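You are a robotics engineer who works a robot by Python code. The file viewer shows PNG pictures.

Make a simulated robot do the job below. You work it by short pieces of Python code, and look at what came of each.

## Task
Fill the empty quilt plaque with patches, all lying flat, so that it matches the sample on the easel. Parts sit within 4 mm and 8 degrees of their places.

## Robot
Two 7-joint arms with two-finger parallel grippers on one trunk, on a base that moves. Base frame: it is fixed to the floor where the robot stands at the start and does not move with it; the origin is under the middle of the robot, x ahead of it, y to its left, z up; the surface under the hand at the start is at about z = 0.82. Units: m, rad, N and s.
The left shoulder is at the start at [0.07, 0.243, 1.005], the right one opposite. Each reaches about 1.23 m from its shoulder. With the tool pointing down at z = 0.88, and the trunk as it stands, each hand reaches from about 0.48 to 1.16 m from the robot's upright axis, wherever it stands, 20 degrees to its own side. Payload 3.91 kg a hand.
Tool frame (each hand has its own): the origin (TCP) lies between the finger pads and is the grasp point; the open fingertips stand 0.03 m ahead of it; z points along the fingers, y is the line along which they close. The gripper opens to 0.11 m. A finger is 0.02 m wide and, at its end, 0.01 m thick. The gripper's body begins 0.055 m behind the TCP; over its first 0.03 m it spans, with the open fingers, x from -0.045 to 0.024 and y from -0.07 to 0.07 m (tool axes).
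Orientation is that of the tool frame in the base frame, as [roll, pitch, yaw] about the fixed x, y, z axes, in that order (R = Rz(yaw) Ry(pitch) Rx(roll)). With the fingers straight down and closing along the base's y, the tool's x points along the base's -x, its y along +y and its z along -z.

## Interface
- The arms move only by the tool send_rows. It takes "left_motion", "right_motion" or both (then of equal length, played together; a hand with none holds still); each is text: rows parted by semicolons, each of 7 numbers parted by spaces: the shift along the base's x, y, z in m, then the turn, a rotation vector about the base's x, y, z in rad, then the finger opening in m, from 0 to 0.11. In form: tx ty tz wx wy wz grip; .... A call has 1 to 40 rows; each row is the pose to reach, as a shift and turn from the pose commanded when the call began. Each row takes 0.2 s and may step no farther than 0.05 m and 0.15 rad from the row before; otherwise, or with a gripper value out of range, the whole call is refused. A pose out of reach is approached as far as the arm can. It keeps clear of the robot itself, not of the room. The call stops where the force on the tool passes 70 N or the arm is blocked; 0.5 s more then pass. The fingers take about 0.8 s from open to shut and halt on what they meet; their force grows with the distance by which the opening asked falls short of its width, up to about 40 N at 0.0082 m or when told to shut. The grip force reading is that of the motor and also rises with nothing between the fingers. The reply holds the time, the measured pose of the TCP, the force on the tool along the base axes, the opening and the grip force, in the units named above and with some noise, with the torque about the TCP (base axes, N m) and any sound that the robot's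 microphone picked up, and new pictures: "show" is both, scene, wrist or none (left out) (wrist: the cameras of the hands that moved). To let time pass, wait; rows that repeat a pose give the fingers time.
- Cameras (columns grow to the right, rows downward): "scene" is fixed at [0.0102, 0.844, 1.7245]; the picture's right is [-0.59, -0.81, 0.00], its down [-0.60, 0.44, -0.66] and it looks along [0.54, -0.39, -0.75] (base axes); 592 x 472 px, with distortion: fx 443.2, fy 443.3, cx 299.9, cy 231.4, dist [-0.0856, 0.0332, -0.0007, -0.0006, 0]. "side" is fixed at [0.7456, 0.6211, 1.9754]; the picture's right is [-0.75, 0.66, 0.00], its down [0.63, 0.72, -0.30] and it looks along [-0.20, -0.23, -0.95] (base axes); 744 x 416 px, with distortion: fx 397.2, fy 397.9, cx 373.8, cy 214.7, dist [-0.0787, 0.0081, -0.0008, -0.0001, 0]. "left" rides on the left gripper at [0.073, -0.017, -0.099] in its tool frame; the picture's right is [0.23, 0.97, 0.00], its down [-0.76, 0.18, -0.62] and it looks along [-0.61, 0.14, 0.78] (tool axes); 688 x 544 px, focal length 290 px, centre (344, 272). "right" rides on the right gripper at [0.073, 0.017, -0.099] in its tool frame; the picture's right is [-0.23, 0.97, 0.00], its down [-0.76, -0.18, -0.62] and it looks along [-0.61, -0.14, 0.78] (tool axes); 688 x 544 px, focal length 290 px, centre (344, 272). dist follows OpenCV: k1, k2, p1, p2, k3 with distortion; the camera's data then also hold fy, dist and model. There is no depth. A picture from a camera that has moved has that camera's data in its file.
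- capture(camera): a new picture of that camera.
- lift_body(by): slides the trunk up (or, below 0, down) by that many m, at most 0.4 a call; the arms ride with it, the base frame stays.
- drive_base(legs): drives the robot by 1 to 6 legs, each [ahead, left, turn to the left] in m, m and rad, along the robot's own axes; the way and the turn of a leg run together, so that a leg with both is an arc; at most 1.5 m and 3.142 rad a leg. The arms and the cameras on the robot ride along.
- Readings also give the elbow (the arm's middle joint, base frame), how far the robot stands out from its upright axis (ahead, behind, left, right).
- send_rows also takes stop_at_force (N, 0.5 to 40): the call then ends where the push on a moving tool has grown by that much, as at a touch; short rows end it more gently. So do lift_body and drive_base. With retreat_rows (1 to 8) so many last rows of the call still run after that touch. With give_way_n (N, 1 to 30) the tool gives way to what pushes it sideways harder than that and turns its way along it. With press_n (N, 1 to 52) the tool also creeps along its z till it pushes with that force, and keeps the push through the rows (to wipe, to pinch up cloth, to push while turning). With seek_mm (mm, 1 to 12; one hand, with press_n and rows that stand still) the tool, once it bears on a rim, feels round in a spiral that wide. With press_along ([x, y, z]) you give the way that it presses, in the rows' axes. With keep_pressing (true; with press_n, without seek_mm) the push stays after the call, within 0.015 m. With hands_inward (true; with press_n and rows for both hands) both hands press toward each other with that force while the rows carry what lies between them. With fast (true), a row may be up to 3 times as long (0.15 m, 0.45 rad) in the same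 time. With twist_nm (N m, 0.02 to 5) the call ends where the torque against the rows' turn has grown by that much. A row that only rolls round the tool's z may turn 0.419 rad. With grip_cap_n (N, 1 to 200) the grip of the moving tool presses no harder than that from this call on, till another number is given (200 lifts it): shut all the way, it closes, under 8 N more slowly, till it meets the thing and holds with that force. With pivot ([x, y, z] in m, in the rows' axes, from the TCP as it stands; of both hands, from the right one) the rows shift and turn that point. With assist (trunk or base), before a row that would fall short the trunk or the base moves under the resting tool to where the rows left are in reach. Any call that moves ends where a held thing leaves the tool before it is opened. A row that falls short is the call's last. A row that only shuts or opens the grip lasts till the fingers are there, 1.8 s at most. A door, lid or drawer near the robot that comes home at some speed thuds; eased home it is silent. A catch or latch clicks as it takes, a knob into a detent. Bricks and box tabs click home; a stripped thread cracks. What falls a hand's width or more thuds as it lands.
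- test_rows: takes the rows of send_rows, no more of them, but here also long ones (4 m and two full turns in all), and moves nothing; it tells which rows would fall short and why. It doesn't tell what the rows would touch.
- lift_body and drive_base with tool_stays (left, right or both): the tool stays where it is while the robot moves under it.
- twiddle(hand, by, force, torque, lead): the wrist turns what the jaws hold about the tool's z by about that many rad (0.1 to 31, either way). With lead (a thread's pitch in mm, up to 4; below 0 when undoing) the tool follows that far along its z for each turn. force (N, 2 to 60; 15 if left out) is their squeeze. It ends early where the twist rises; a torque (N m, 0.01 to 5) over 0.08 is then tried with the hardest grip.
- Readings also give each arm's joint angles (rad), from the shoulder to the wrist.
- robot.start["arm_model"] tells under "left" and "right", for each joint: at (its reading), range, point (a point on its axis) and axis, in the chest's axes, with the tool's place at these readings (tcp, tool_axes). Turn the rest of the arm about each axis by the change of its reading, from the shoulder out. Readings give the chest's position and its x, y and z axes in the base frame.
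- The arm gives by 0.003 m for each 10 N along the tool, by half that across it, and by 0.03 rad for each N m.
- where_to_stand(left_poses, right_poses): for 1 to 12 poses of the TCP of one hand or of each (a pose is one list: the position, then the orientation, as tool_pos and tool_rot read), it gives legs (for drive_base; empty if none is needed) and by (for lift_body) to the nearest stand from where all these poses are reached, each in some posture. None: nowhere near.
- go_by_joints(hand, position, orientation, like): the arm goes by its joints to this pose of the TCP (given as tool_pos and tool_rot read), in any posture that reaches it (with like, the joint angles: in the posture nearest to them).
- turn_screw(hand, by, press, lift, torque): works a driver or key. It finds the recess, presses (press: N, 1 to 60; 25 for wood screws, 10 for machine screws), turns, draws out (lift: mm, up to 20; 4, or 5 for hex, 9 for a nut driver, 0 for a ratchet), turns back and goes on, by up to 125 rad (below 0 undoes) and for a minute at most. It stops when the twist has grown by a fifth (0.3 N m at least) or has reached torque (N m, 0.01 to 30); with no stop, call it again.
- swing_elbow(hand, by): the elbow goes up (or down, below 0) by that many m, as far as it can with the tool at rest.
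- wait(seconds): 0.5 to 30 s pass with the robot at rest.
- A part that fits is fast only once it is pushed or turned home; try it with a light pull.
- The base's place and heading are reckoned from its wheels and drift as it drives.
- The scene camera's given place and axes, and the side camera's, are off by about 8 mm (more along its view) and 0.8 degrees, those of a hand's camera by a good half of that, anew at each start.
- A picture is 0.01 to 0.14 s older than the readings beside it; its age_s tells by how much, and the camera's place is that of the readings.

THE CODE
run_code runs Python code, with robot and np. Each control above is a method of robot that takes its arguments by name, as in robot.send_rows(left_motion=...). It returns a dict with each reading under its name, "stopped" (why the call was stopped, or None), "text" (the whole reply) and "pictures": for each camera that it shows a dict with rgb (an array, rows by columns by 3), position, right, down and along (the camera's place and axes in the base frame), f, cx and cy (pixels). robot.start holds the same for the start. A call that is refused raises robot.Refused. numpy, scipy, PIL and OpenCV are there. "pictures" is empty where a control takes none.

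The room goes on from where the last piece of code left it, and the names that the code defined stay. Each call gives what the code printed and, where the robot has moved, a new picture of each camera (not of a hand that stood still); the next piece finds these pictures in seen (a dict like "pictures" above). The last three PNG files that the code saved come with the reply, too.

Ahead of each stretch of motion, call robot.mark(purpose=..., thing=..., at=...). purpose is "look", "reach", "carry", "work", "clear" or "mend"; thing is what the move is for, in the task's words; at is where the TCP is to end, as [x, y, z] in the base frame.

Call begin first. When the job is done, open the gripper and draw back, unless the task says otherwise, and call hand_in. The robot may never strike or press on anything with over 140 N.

Request:
begin()

```text
The code runs in /workdir/runs/start0.
time_s: 0.0
left_tool_pos: [0.5904, 0.5064, 1.0844]
left_tool_rot: [3.141, 0.0, 3.141]
left_force: [1.1, 0.1, 0.1]
left_torque: [0.04, -0.02, 0.02]
left_width: 0.1098
left_gripper_force: 0.0
left_joint angles: [1.848, 1.351, -1.319, 1.976, 1.847, -2.016, 0.695]
left_elbow: [0.2149, 0.7625, 1.056]
right_tool_pos: [0.699, -0.0237, 1.1429]
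right_tool_rot: [-3.138, 0.002, 3.141]
right_force: [0.2, -0.6, -0.6]
right_torque: [0.01, -0.02, 0.03]
right_width: 0.1101
right_gripper_force: 0.1
right_joint angles: [1.768, 0.468, -1.175, 1.721, -1.307, 2.011, -1.794]
right_elbow: [0.556, -0.4554, 1.1172]
trunk travel left (down, up): [-0.45, 0.49]
robot x, y, heading: [-0.0015, -0.0007, -0.001]
stands out: [0.754, 0.27, 0.852, 0.543]
chest position: [0.008, 0.0038, 1.0045]
chest axes: [[1.0, 0.0, -0.0085], [0.0, 1.0, -0.0032], [0.0085, 0.0032, 1.0]]
at 0 s; pictures: scene, right, left, side
```

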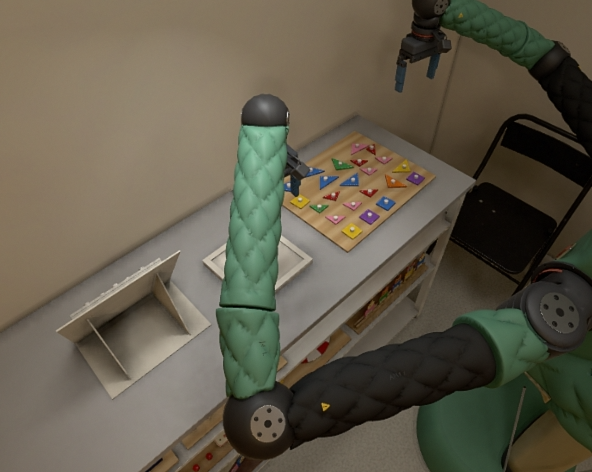

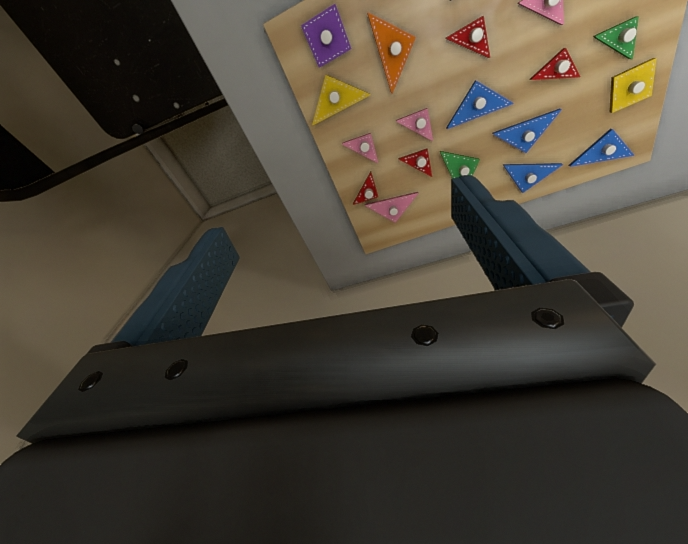

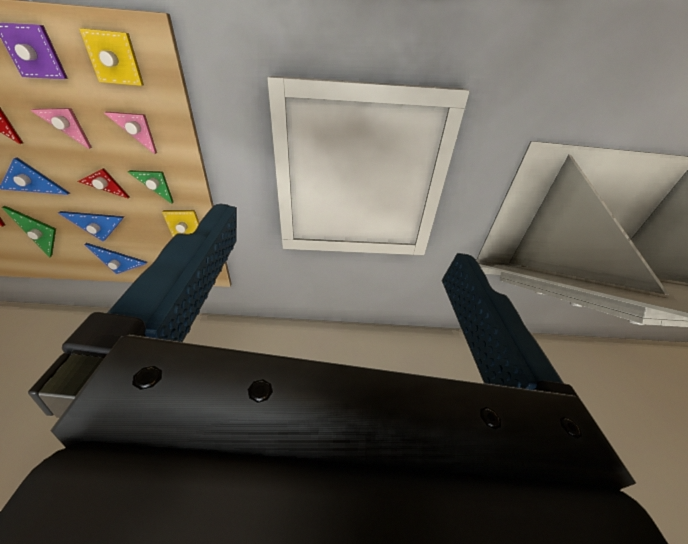

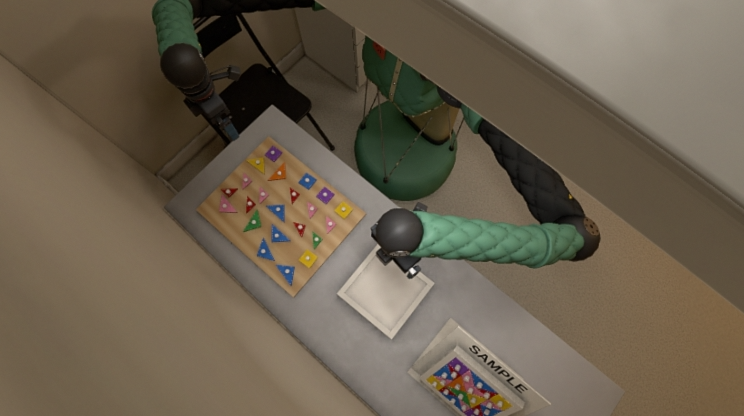

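```python
from PIL import Image
import cv2, os, json
print(robot.start.keys())
P=robot.start['pictures']
for k,v in P.items():
    print(k,{a:(b if a!='rgb' else b.shape) for a,b in v.items()})
print(robot.start['arm_model'])
def save(img,name,box=None,s=1):
    im=Image.fromarray(img)
    if box: im=im.crop(box)
    if s!=1: im=im.resize((int(im.width*s),int(im.height*s)),Image.BICUBIC)
    im.save(name)
save(P['side']['rgb'],'a.png',(400,310,570,416),7)
save(P['side']['rgb'],'b.png',(180,120,450,350),4.5)
save(P['scene']['rgb'],'c.png',(40,120,460,420),3)
print(os.getcwd(),os.listdir('.'))
```

```text
dict_keys(['stopped', 'text', 'time_s', 'left_tool_pos', 'left_tool_rot', 'left_force', 'left_torque', 'left_width', 'left_gripper_force', 'left_joint angles', 'left_elbow', 'right_tool_pos', 'right_tool_rot', 'right_force', 'right_torque', 'right_width', 'right_gripper_force', 'right_joint angles', 'right_elbow', 'trunk travel left (down, up)', 'robot x, y, heading', 'stands out', 'chest position', 'chest axes', 'pictures', 'arm_model'])
scene {'position': array([0.0102, 0.844 , 1.7245]), 'right': array([-0.5926, -0.8055,  0.    ]), 'down': array([-0.6017,  0.4426, -0.6649]), 'along': array([ 0.5356, -0.394 , -0.7469]), 'f': 443.2, 'cx': 299.9, 'cy': 231.4, 'fy': 443.3, 'dist': array([-0.0856,  0.0332, -0.0007, -0.0006,  0.    ]), 'model': 'radial', 'age_s': 0.087, 'rgb': (472, 592, 3)}
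right {'position': array([ 0.6269, -0.0049,  1.2443]), 'right': array([ 0.2276,  0.9738, -0.0021]), 'down': array([ 0.7614, -0.1767,  0.6238]), 'along': array([ 0.6071, -0.1435, -0.7816]), 'f': 290.5, 'cx': 344.0, 'cy': 272.0, 'age_s': 0.027, 'rgb': (544, 688, 3)}
left {'position': array([0.5171, 0.4926, 1.1826]), 'right': array([-0.2251,  0.9743, -0.0011]), 'down': array([0.7623, 0.1767, 0.6226]), 'along': array([ 0.6068,  0.1394, -0.7825]), 'f': 290.5, 'cx': 344.0, 'cy': 272.0, 'age_s': 0.03, 'rgb': (544, 688, 3)}
side {'position': array([0.7456, 0.6211, 1.9754]), 'right': array([-0.7527,  0.6583,  0.    ]), 'down': array([ 0.6279,  0.718 , -0.3003]), 'along': array([-0.1977, -0.2261, -0.9538]), 'f': 397.2, 'cx': 373.8, 'cy': 214.7, 'fy': 397.9, 'dist': array([-0.0787,  0.0081, -0.0008, -0.0001,  0.    ]), 'model': 'radial', 'age_s': 0.079, 'rgb': (416, 744, 3)}
{'left': {'at': [1.84761, 1.35088, -1.31929, 1.97641, 1.84569, -2.01533, 0.69499], 'range': [[-1.15192, 2.96706], [-0.40143, 2.56563], [-2.56563, 2.56563], [0.03491, 2.51327], [-2.86234, 2.86234], [-2.00713, 2.00713], [-3.00197, 3.00197]], 'point': [[0.0614, 0.1527, 0.0017], [0.0614, 0.2393, 0.002], [0.0954, 0.3976, 0.0125], [0.2057, 0.7591, 0.0556], [0.3347, 0.6965, 0.1351], [0.5678, 0.4995, 0.2838], [0.5686, 0.4998, 0.2288]], 'axis': [[0.0, -1.0, -0.0032], [-0.2814, -0.003, 0.9596], [-0.2093, -0.9757, -0.0645], [0.5057, -0.0516, -0.8612], [-0.6865, 0.5805, -0.4379], [-0.6402, -0.7681, -0.0147], [-0.0161, -0.0057, 0.9999]], 'slides': [False, False, False, False, False, False, False], 'tcp': [0.5708, 0.5005, 0.0938], 'tool_axes': [[-0.9999, -0.0001, -0.0161], [-0.0002, 1.0, 0.0057], [0.0161, 0.0057, -0.9999]]}, 'right': {'at': [1.76854, 0.4674, -1.17391, 1.72089, -1.3069, 2.01097, -1.79402], 'range': [[-1.15192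, 2.96706], [-0.40143, 2.56563], [-2.56563, 2.56563], [0.03491, 2.51327], [-2.86234, 2.86234], [-2.00713, 2.00713], [-3.00197, 3.00197]], 'point': [[0.0614, -0.159, 0.0008], [0.0614, -0.2457, 0.0005], [0.2032, -0.3189, 0.0299], [0.5462, -0.4591, 0.1159], [0.6109, -0.3305, 0.1945], [0.6765, -0.0317, 0.3416], [0.6774, -0.0314, 0.2867]], 'axis': [[0.0, -1.0, -0.0032], [0.2049, 0.0031, -0.9788], [0.8738, -0.4511, 0.1815], [-0.3594, -0.3478, 0.866], [0.1931, 0.8802, 0.4336], [-0.9751, 0.2212, -0.0147], [0.0162, 0.005, -0.9999]], 'slides': [False, False, False, False, False, False, False], 'tcp': [0.6795, -0.0308, 0.1517], 'tool_axes': [[-0.9999, -0.0001, -0.0162], [-0.0002, 1.0, 0.005], [0.0162, 0.005, -0.9999]]}}
/workdir/runs/start0 ['now.json', '.link', '.new', 'a.png', '.mark', 'c.png', '.shown', 'printed.txt', 'pics', 'b.png']
at 0 s; pictures: a.png, b.png, c.png
```

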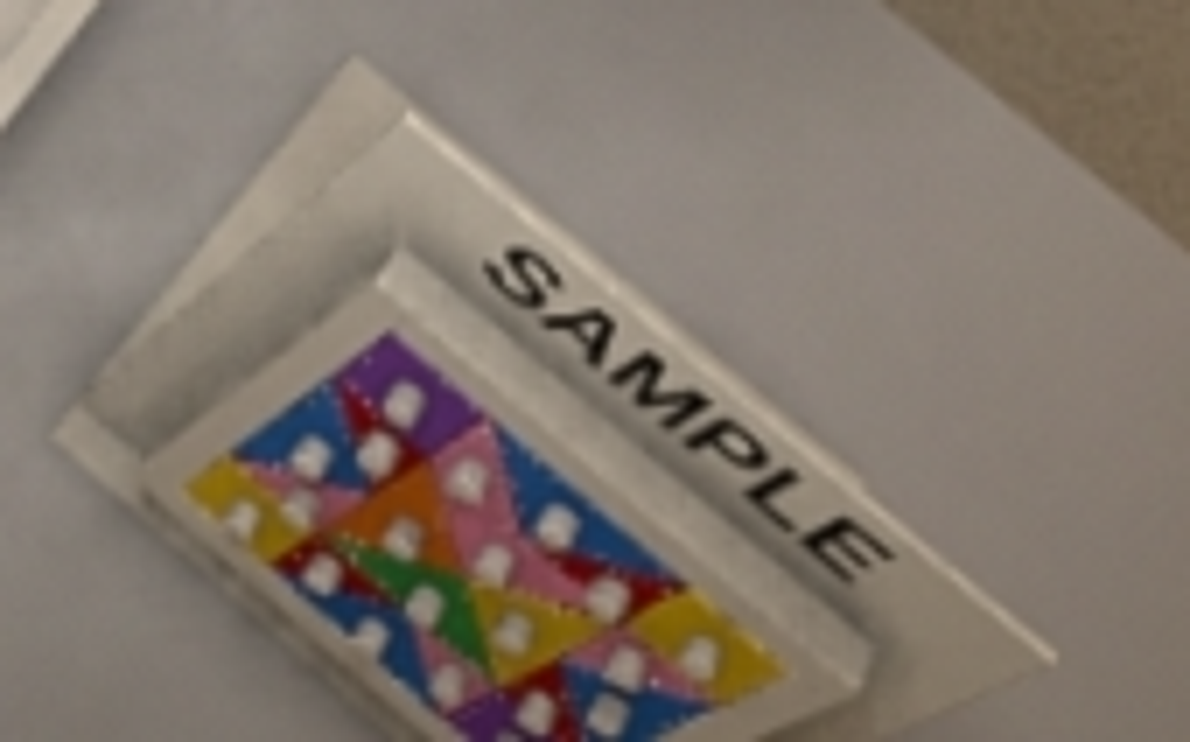

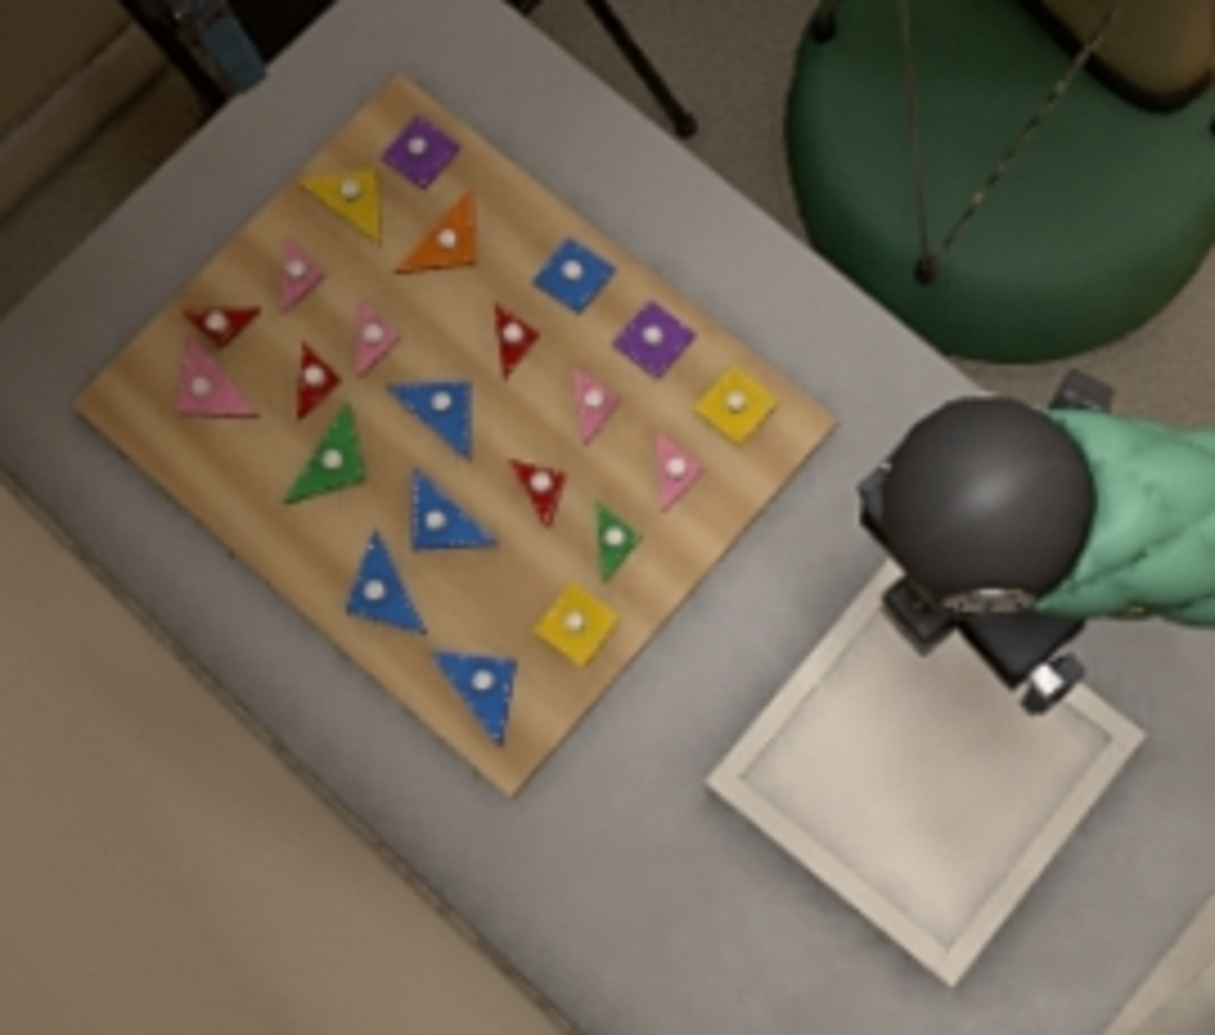

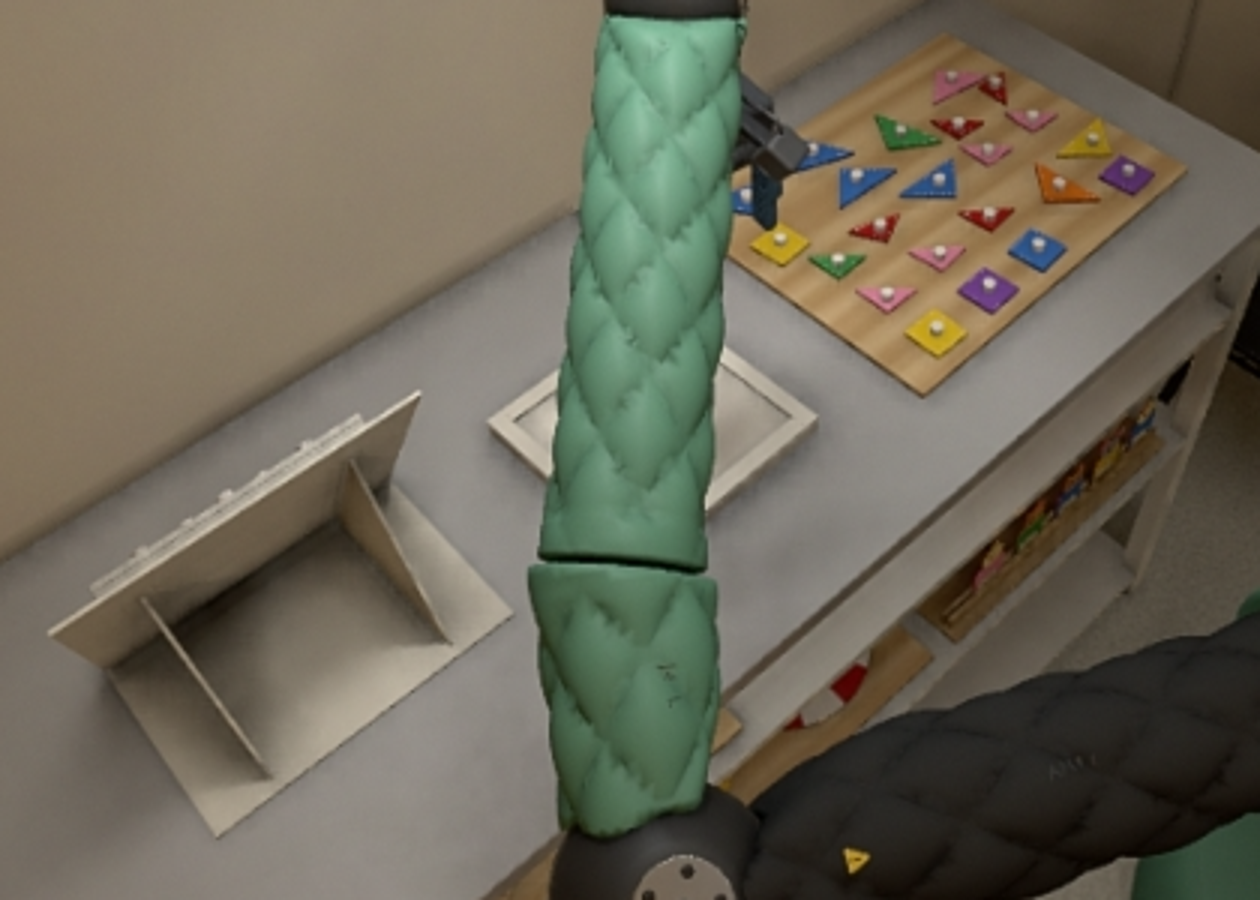

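```python
from scipy.spatial.transform import Rotation as Rot
from scipy.optimize import least_squares
def camR(c): return np.array([c['right'],c['down'],c['along']],float)
def Kd(c):
    K=np.array([[c['f'],0,c['cx']],[0,c.get('fy',c['f']),c['cy']],[0,0,1.]])
    return K,np.array(c.get('dist',np.zeros(5)),float)
def proj(c,X):
    X=np.asarray(X,float); sh=X.shape[:-1]
    Y=(X.reshape(-1,3)-c['position'])@camR(c).T
    x=Y[:,0]/Y[:,2]; y=Y[:,1]/Y[:,2]
    K,d=Kd(c); r2=x*x+y*y; g=1+d[0]*r2+d[1]*r2*r2+d[4]*r2**3
    xd=x*g+2*d[2]*x*y+d[3]*(r2+2*x*x); yd=y*g+d[2]*(r2+2*y*y)+2*d[3]*x*y
    return np.stack([K[0,0]*xd+K[0,2],K[1,1]*yd+K[1,2]],-1).reshape(*sh,2)
def ray(c,uv):
    uv=np.asarray(uv,float).reshape(-1,1,2); K,d=Kd(c)
    n=cv2.undistortPoints(uv,K,d).reshape(-1,2)
    v=np.c_[n,np.ones(len(n))]@camR(c)
    return v/np.linalg.norm(v,axis=1,keepdims=True)
def hit(c,uv,z):
    v=ray(c,uv); t=(z-c['position'][2])/v[:,2]
    return c['position']+v*t[:,None]
def tri(obs):
    A=np.zeros((3,3)); b=np.zeros(3)
    for c,uv in obs:
        v=ray(c,uv)[0]; M=np.eye(3)-np.outer(v,v); A+=M; b+=M@c['position']
    X=np.linalg.solve(A,b)
    return X,[np.round(proj(c,X)-uv,1) for c,uv in obs]
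def avg(cam,n=8):
    L=[robot.capture(camera=cam)['pictures'][cam] for i in range(n)]
    c=dict(L[0]); c['rgb']=np.mean([l['rgb'].astype(float) for l in L],0).round().astype(np.uint8)
    for k in ['position','right','down','along']: c[k]=np.mean([l[k] for l in L],0)
    return c
def top(c,x0,x1,y0,y1,z,res=0.0005):
    # picture: up = +x, left = +y
    xs=np.arange(x1,x0,-res); ys=np.arange(y1,y0,-res)
    X=np.stack([*np.meshgrid(xs,ys,indexing='ij'),np.full((len(xs),len(ys)),z)],-1)
    uv=proj(c,X).astype(np.float32)
    return cv2.remap(c['rgb'],uv[...,0],uv[...,1],cv2.INTER_CUBIC)
r=robot.capture(camera='side'); print(r.keys())
A0={k:avg(k) for k in ['side','scene','left','right']}
for k in A0: print(k,A0[k]['position'],A0[k]['along'])
save(top(A0['side'],0.3,0.9,-0.1,1.1,0.82,0.001),'a.png')
save(top(A0['scene'],0.3,0.9,-0.1,1.1,0.82,0.001),'b.png')
save(np.maximum(top(A0['left'],0.3,0.9,-0.1,1.1,0.82,0.001),0),'c.png')
```

```text
dict_keys(['stopped', 'text', 'taken', 'pictures'])
side [0.7456 0.6211 1.9754] [-0.1977 -0.2261 -0.9538]
scene [0.0102 0.844  1.7245] [ 0.5356 -0.394  -0.7469]
left [0.5171 0.4926 1.1826] [ 0.6068  0.1394 -0.7825]
right [ 0.6269 -0.0049  1.2443] [ 0.6071 -0.1435 -0.7816]
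at 0 s; pictures: a.png, b.png, c.png
```

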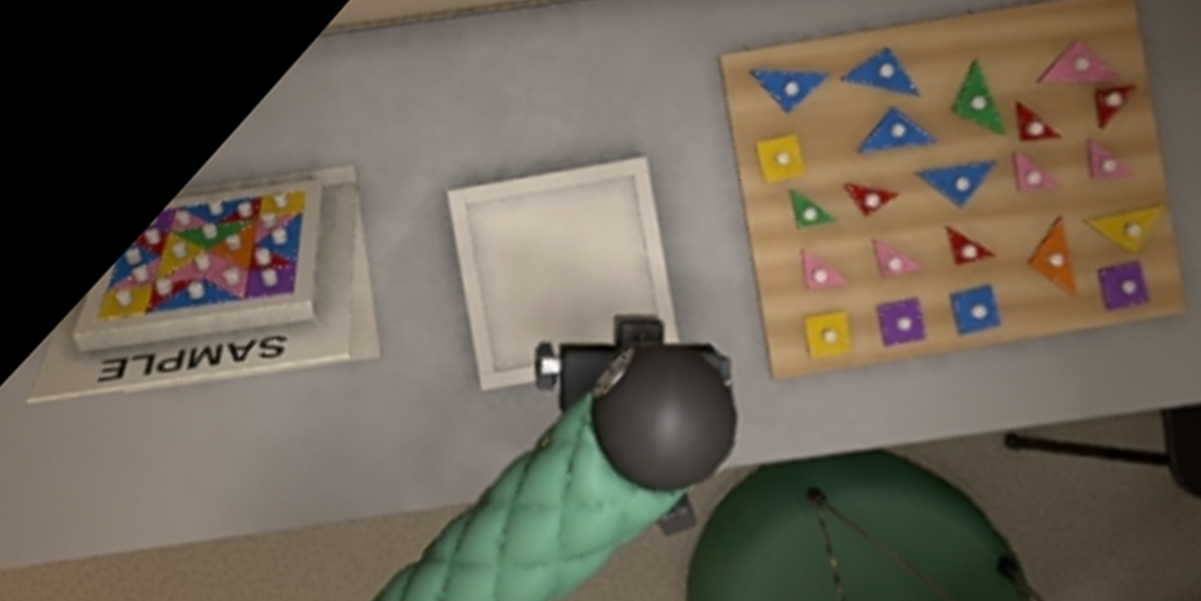

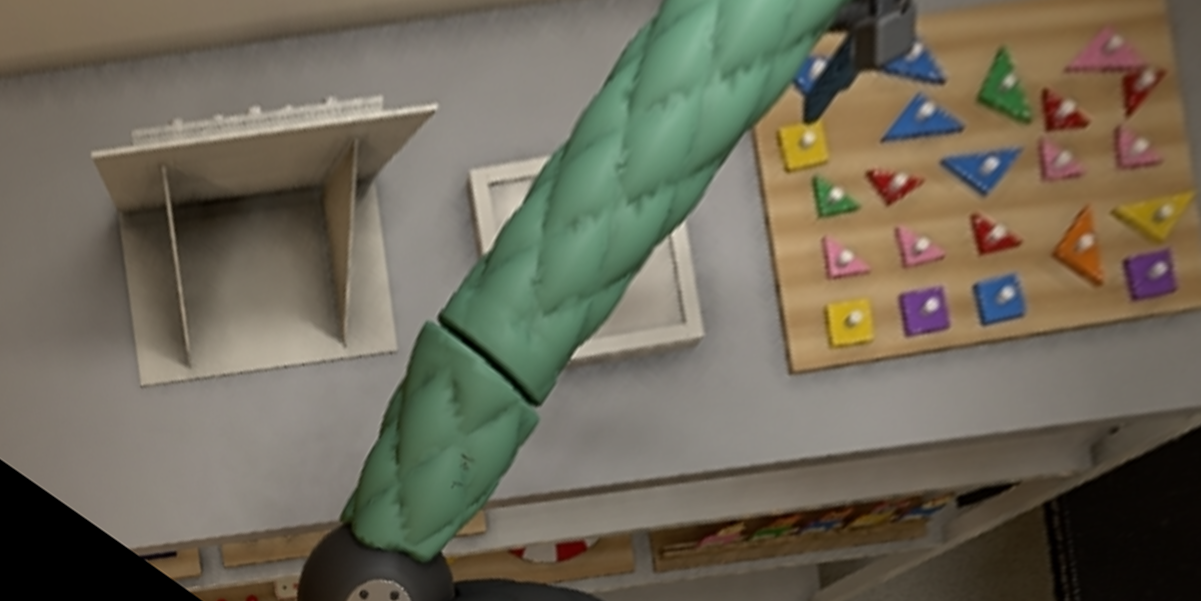

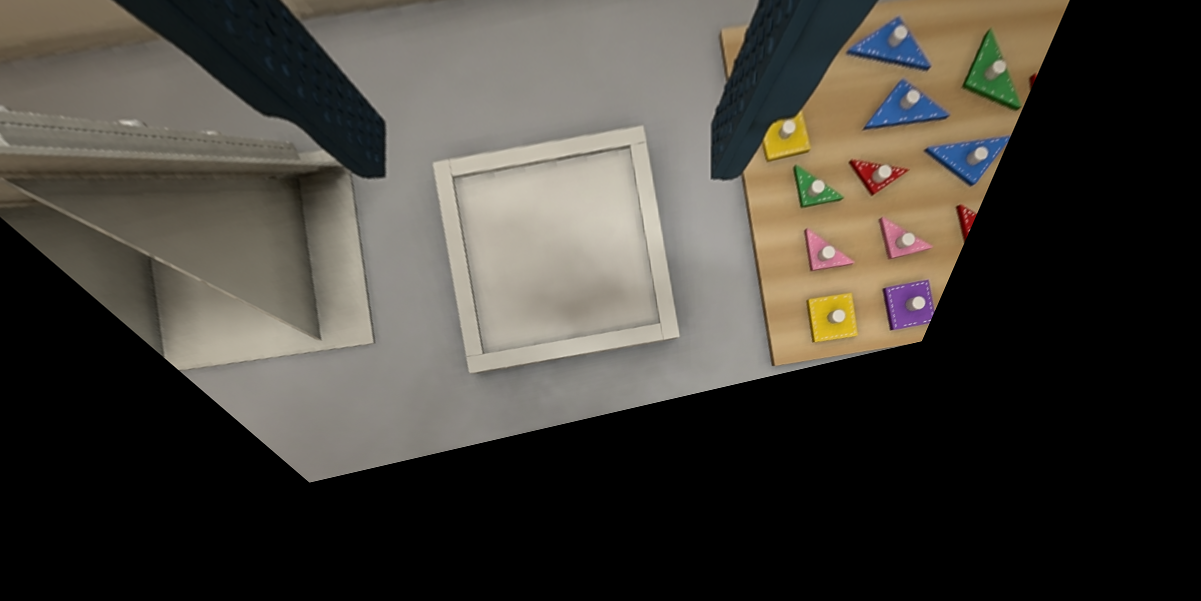

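```python
S=avg('side',24)
save(S['rgb'],'b.png',(415,340,530,416),11)
c=S
obs=np.array([[455.6,356.6],[512.4,405.6],[425.7,379.6]])
L=0.168
loc=np.array([[0,0,0],[L,0,0],[0,L,0]])
def f(p):
    R=Rot.from_rotvec(p[3:6]).as_matrix()
    return (proj(c,loc@R.T+p[:3])-obs).ravel()
R0=np.array([[-0.15,1,0],[0.5,0.07,-0.85],[0,0,0]]); R0[0]/=np.linalg.norm(R0[0]);R0[1]/=np.linalg.norm(R0[1]); R0[2]=np.cross(R0[0],R0[1])
s=least_squares(f,np.r_[0.62,0.78,1.0,Rot.from_matrix(R0.T).as_rotvec()])
R=Rot.from_rotvec(s.x[3:]).as_matrix(); print(s.x[:3],R.T,s.cost)
def rect(c,o,R,L,m=0.03,res=0.00025,h=0):
    u=np.arange(-m,L+m,res); U,V=np.meshgrid(u,u)
    X=o+U[...,None]*R[:,0]+V[...,None]*R[:,1]+h*R[:,2]
    uv=proj(c,X).astype(np.float32)
    return cv2.remap(c['rgb'],uv[...,0],uv[...,1],cv2.INTER_CUBIC)
sampO,sampR=s.x[:3],R
save(rect(c,sampO,sampR,L),'a.png')
```

```text
[0.62775804 0.77912246 0.99513951] [[-0.13230626  0.99115662  0.01017849]
 [ 0.49580109  0.07506773 -0.8651856 ]
 [-0.85829851 -0.10942297 -0.50134846]] 1.7076756005245122e-24
at 0 s; pictures: b.png, a.png
```

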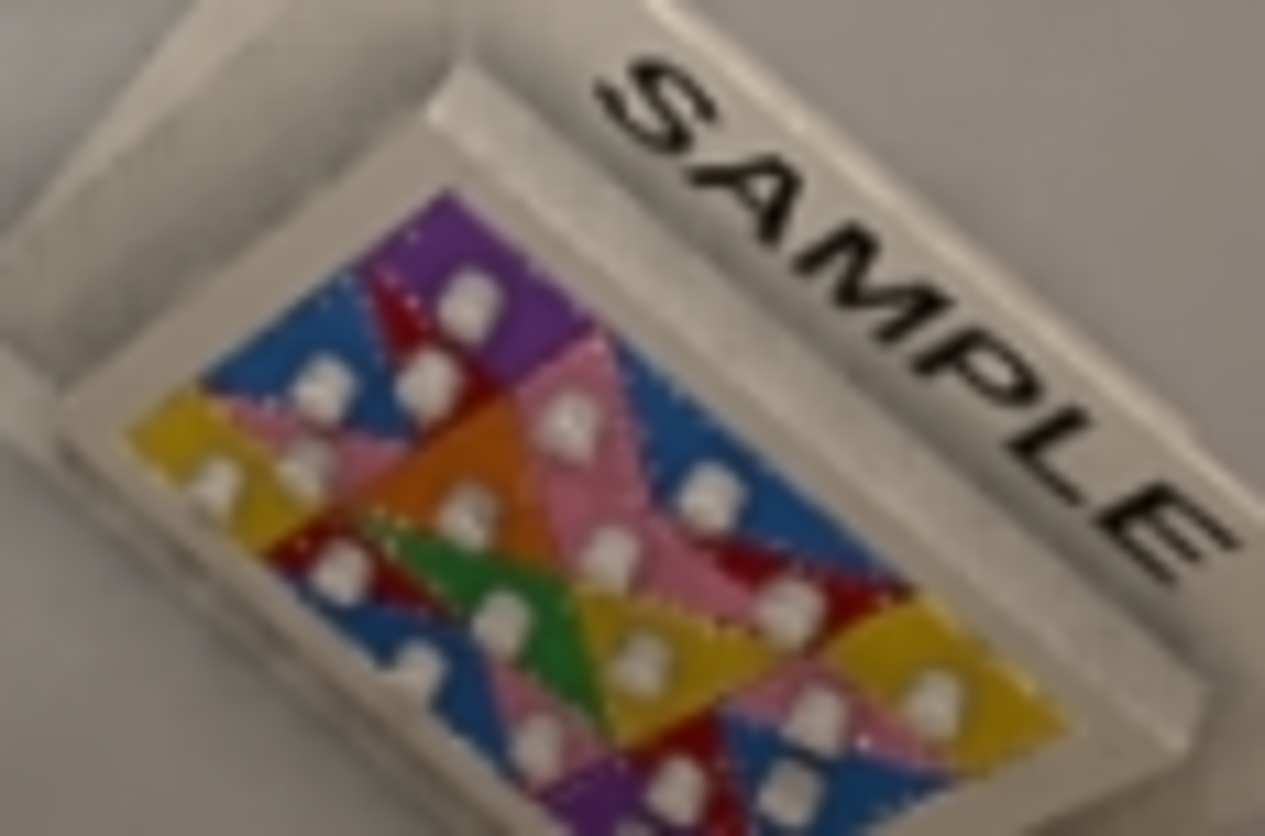

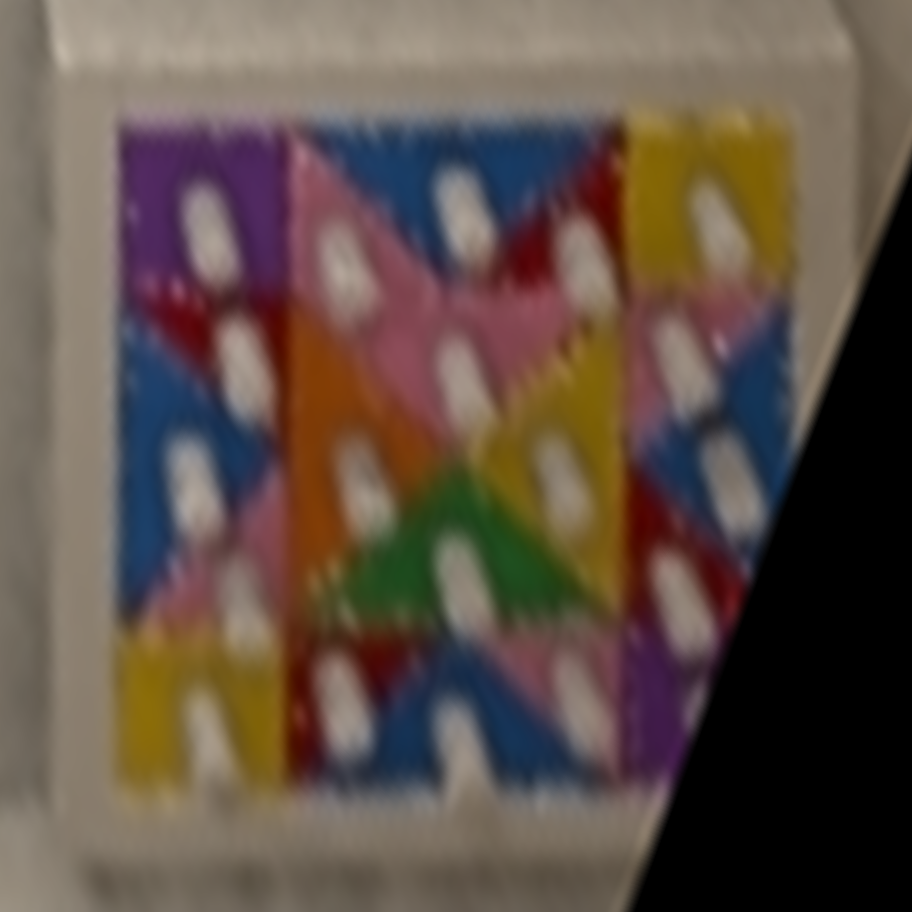

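```python
save(A0['left']['rgb'],'a.png',(200,50,520,300),4)
save(A0['left']['rgb'],'b.png',(0,0,260,300),4)
save(A0['right']['rgb'],'c.png',(250,0,688,270),3)
```

```text
at 0 s; pictures: a.png, b.png, c.png
```

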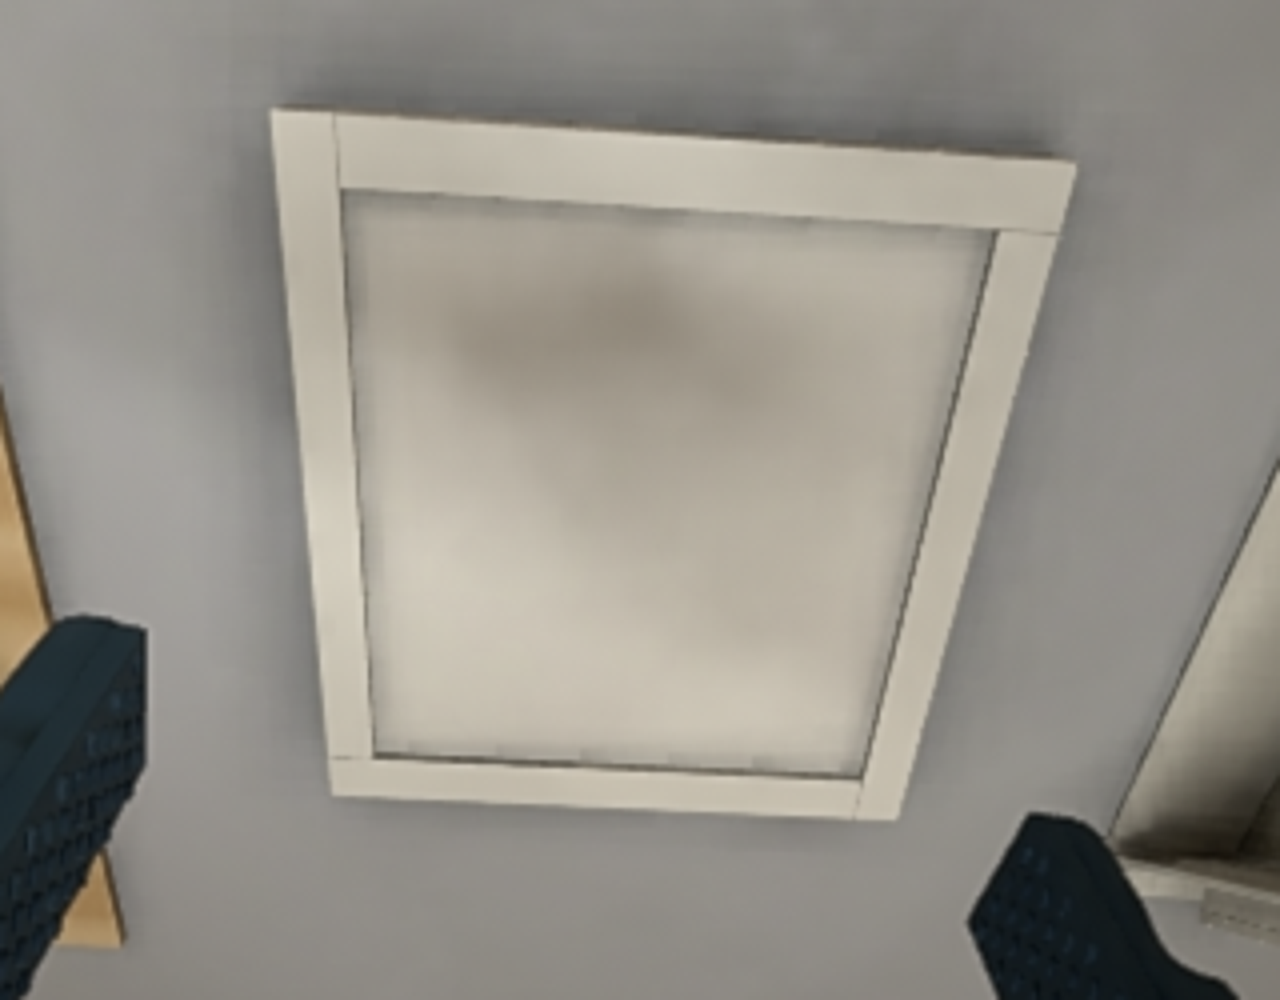

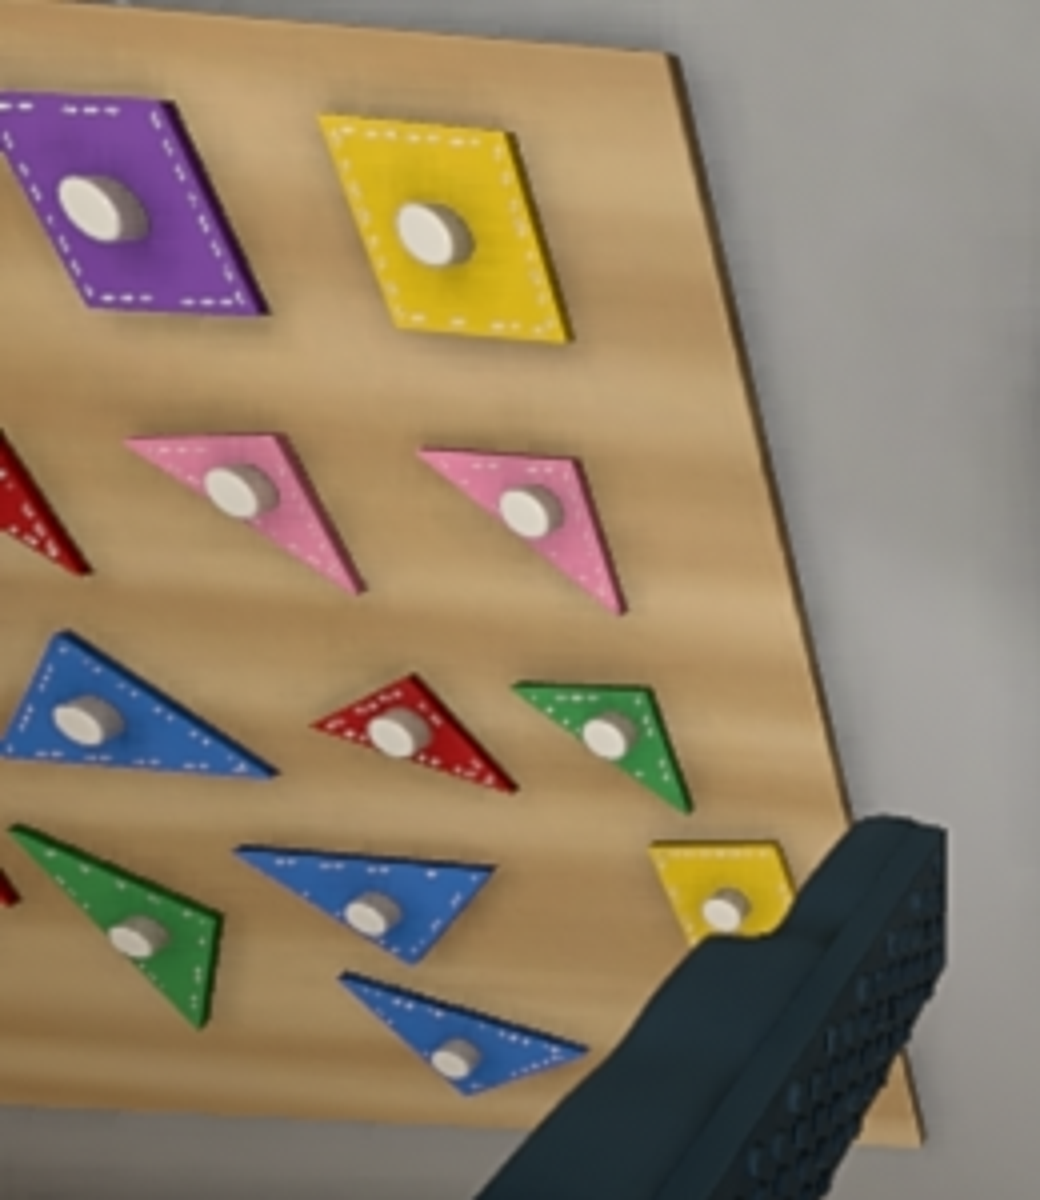

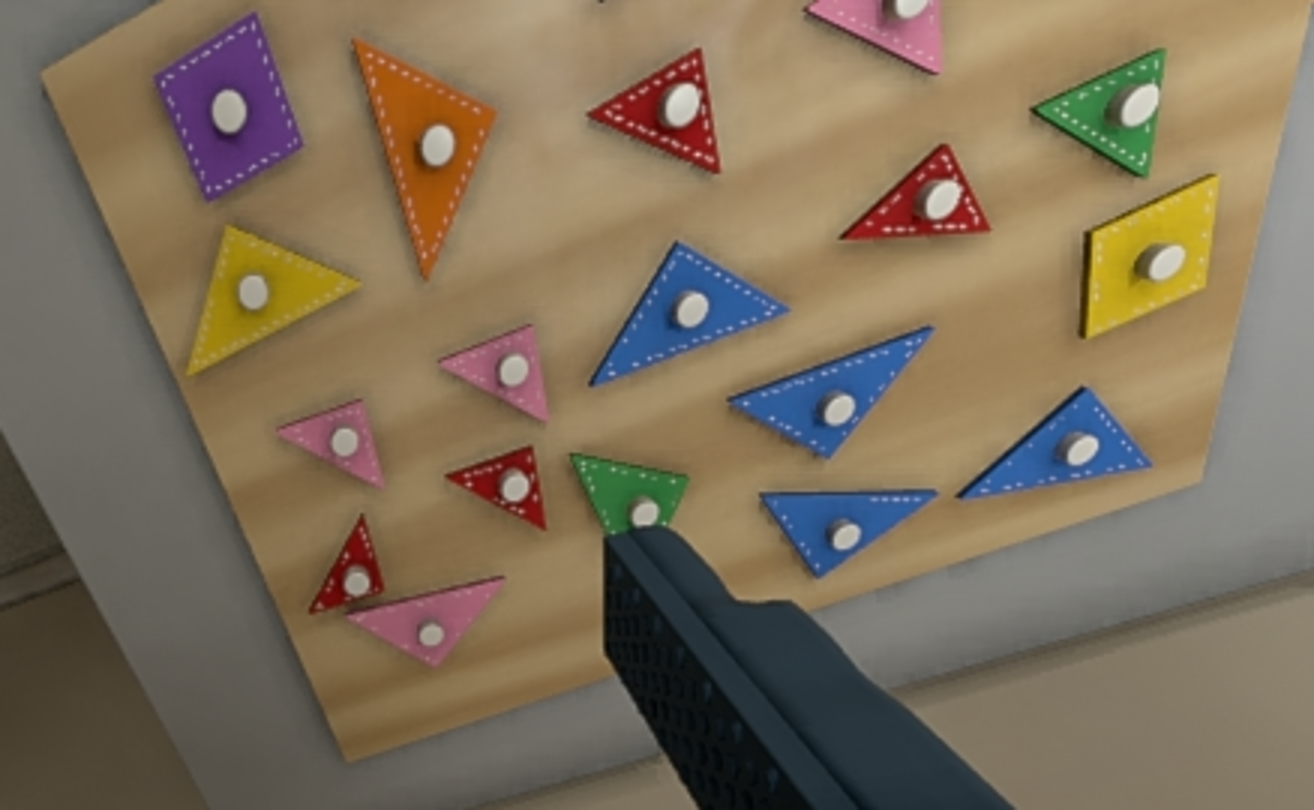

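```python
def knobs(c,zs=0.84):
    im=c['rgb'].astype(float)
    mn=im.min(2); mx=im.max(2)
    m=((mn>135)&((mx-mn)<45)).astype(np.uint8)
    n,lab,st,ce=cv2.connectedComponentsWithStats(m)
    out=[]
    for i in range(1,n):
        if 6<st[i,4]<500:
            X=hit(c,ce[i],zs)[0]
            if 0.5<X[0]<0.92 and -0.12<X[1]<0.38: out.append((ce[i],X,st[i,4]))
    return out
for k in ['left','right','side','scene']:
    print(k)
    for uv,X,a in sorted(knobs(A0[k]),key=lambda t:(round(t[1][0],1),t[1][1])): print(np.round(uv,1),np.round(X,4),a)
```

```text
left
[22.  51.6] [0.5931 0.1989 0.84  ] 164
[106.2  58.2] [0.5807 0.2748 0.84  ] 135
[130.5 128.1] [0.6411 0.2839 0.84  ] 114
[ 19.3 180.9] [0.7344 0.14   0.84  ] 73
[ 57.1 122.8] [0.6532 0.2084 0.84  ] 113
[ 97.6 184. ] [0.7173 0.2311 0.84  ] 72
[150.6 184.2] [0.703  0.2938 0.84  ] 78
[ 32. 235.] [0.8162 0.1227 0.84  ] 46
[ 90.9 229.3] [0.7882 0.204  0.84  ] 56
[112.1 265.6] [0.8486 0.216  0.84  ] 41
[180.3 228.2] [0.7591 0.322  0.84  ] 45
right
[325.9  36.4] [ 0.6192 -0.024   0.84  ] 114
[395.6  48. ] [0.6462 0.0481 0.84  ] 100
[553.3   2.1] [0.6458 0.2094 0.84  ] 54
[333.9  96.8] [ 0.6758 -0.0296  0.84  ] 66
[364.5 146.9] [ 0.7405 -0.0044  0.84  ] 58
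[421.  122.9] [0.7284 0.0704 0.84  ] 72
[477.1  34.4] [0.6546 0.1349 0.84  ] 118
[480.4 102.8] [0.7224 0.1421 0.84  ] 84
[563.8  66. ] [0.7059 0.2322 0.84  ] 102
[629.8  34.6] [0.6922 0.2949 0.84  ] 124
[638.1  87. ] [0.7477 0.322  0.84  ] 81
[369.  193.7] [ 0.8063 -0.01    0.84  ] 22
[393.3 211.4] [0.8427 0.0211 0.84  ] 34
[421.4 162.1] [0.7777 0.0677 0.84  ] 54
[464.6 171. ] [0.8036 0.1255 0.84  ] 48
[529.6 136.2] [0.7762 0.2063 0.84  ] 70
[531.8 178.5] [0.8361 0.2182 0.84  ] 54
[610.5 149.6] [0.8182 0.3136 0.84  ] 71
side
[366.9 202.3] [0.5002 0.3085 0.84  ] 7
[307.  179.5] [0.5907 0.1303 0.84  ] 8
[324.5 194. ] [0.58   0.2032 0.84  ] 8
[311.3 208.1] [0.6385 0.2122 0.84  ] 9
[329.9 223.3] [0.6265 0.2861 0.84  ] 9
[361.8 229.2] [0.5666 0.3625 0.84  ] 19
[277.9 208.9] [0.7165 0.1471 0.84  ] 8
[316.1 238.9] [0.6873 0.2962 0.84  ] 8
[276. 235.] [0.77   0.2086 0.84  ] 9
[262.9 250.9] [0.8283 0.2214 0.84  ] 8
[287. 271.] [0.8106 0.3151 0.84  ] 9
scene
[385.7 200.4] [0.5945 0.1094 0.84  ] 7
[369.3 213.9] [0.5826 0.1836 0.84  ] 9
[352.7 203.1] [0.6423 0.1931 0.84  ] 9
[335.2 217. ] [0.6296 0.2677 0.84  ] 10
[352.7 178.9] [0.7204 0.1254 0.84  ] 9
[288.1 184.4] [0.8149 0.2953 0.84  ] 11
at 0 s; pictures: none, as the robot has not moved
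```

```python
l,rr=A0['left'],A0['right']
for a,b in [((97.6,184),(563.8,66)),((150.6,184.2),(629.8,34.6)),((180.3,228.2),(638.1,87)),((19.3,180.9),(480.4,102.8)),((90.9,229.3),(529.6,136.2)),((112.1,265.6),(531.8,178.5)),((32,235),(464.6,171))]:
    print(tri([(l,a),(rr,b)]))
def px(u,v,o,s): return np.array([o[0]+(u+.5)/s-.5,o[1]+(v+.5)/s-.5])
inner=[px(u,v,(200,50),4) for u,v in [(340,187),(998,231),(862,779),(372,758)]]
outer=[px(u,v,(200,50),4) for u,v in [(272,108),(1076,163),(898,820),(332,795)]]
for z in [0.83,0.835,0.84]:
    Q=hit(l,inner,z); O=hit(l,outer,z)
    print(z,np.round(Q[:,:2],4).tolist(),np.linalg.norm(Q-np.roll(Q,1,0),axis=1).round(4),np.linalg.norm(O-np.roll(O,1,0),axis=1).round(4))
so=[px(u,v,(180,120),4.5) for u,v in [(1145,735),(952,985),(706,782)]]
for a,b in zip(outer[1:],so): print(tri([(l,a),(A0['side'],b)]))
def Tm(p,rpy):
    T=np.eye(4); T[:3,:3]=Rot.from_euler('xyz',rpy).as_matrix(); T[:3,3]=p; return T
T0=Tm(robot.start['left_tool_pos'],robot.start['left_tool_rot'])
F=np.array([[x,y,0.03] for y in(-.055,.055) for x in(-.01,.01)])
print(proj(l,F@T0[:3,:3].T+T0[:3,3]))
print([px(u,v,(200,50),4) for u,v in [(147,765),(147,628),(968,922),(1028,815)]])
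print('cam in tool',T0[:3,:3].T@(l['position']-T0[:3,3]),camR(l)@T0[:3,:3])
print(robot.start['left_tool_pos'],robot.start['left_tool_rot'])
print(r['text'],r['taken'])
```

```text
(array([0.71026037, 0.23297365, 0.84251964]), [array([-1.4, -4.4]), array([1.2, 4.5])])
(array([0.69627485, 0.29519439, 0.84281817]), [array([-1. , -4.1]), array([1. , 4.7])])
(array([0.75163846, 0.32304559, 0.84255362]), [array([-0.6, -3.7]), array([1.4, 3.9])])
(array([0.7268663 , 0.14308137, 0.84269498]), [array([-1.9, -4.6]), array([1.5, 4.3])])
(array([0.77994265, 0.20712059, 0.84302489]), [array([-0.9, -3.7]), array([1.4, 3.5])])
(array([0.8396146 , 0.21921134, 0.8429844 ]), [array([-0.4, -3.1]), array([1.4, 3. ])])
(array([0.80768055, 0.12662806, 0.84269944]), [array([-1. , -3.7]), array([1.5, 3.3])])
0.83 [[0.5755, 0.4419], [0.5461, 0.6143], [0.7178, 0.6438], [0.7488, 0.4707]] [0.1757 0.1748 0.1742 0.1759] [0.2087 0.2066 0.2077 0.2083]
0.835 [[0.5747, 0.4426], [0.5457, 0.6125], [0.7149, 0.6417], [0.7455, 0.471]] [0.1732 0.1724 0.1718 0.1734] [0.2058 0.2036 0.2048 0.2054]
0.84 [[0.5739, 0.4434], [0.5453, 0.6108], [0.7121, 0.6395], [0.7422, 0.4713]] [0.1707 0.1699 0.1693 0.1709] [0.2028 0.2007 0.2018 0.2024]
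(array([0.52302451, 0.61684114, 0.86256958]), [array([ 3.9, -3.4]), array([-1.4,  0.3])])
(array([0.71083287, 0.64947497, 0.86246678]), [array([ 1.5, -0.4]), array([-0.7, -0.2])])
(array([0.74337662, 0.46163094, 0.86446415]), [array([-0.1,  0. ]), array([0., 0.])])
[[226.43641734 224.67833279]
 [225.5689145  187.06294988]
 [431.67742647 264.55230502]
 [447.69124821 234.08526233]]
[array([236.375, 240.875]), array([236.375, 206.625]), array([441.625, 280.125]), array([456.625, 253.375])]
cam in tool [ 0.07329181 -0.01378524 -0.09820819] [[ 0.22567738  0.9741656   0.00167734]
 [-0.76219514  0.1775207  -0.6224949 ]
 [-0.60671728  0.13929582  0.78258269]]
[0.5904, 0.5064, 1.0844] [3.141, 0.0, 3.141]
taken
at 0 s; pictures: none, as the robot has not moved
```

```python
save(A0['side']['rgb'],'a.png',(100,0,420,260),4)
save(A0['scene']['rgb'],'b.png',(330,0,592,330),3.5)
for uv in [(160,175),(230,115),(300,50),(312,75)]: print(uv,hit(A0['side'],uv,0))
print(hit(A0['right'],(205,217),0),hit(A0['right'],(150,145),0),hit(A0['right'],(270,190),0))
print(hit(A0['side'],[(272,104),(165,207)],0.82))
```

```text
(160, 175) [[ 1.07350597 -0.79584047  0.        ]]
(230, 115) [[ 5.63930179e-01 -8.43419684e-01 -2.22044605e-16]]
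(300, 50) [[-0.01719057 -0.93552153  0.        ]]
(312, 75) [[ 0.04114323 -0.74169114  0.        ]]
[[ 1.11709139 -0.80239794  0.        ]] [[ 0.77135852 -0.85172147  0.        ]] [[ 1.06136454 -0.44908978  0.        ]]
[[ 0.5074252  -0.1743244   0.82      ]
 [ 0.98274324 -0.1028301   0.82      ]]
at 0 s; pictures: a.png, b.png
```

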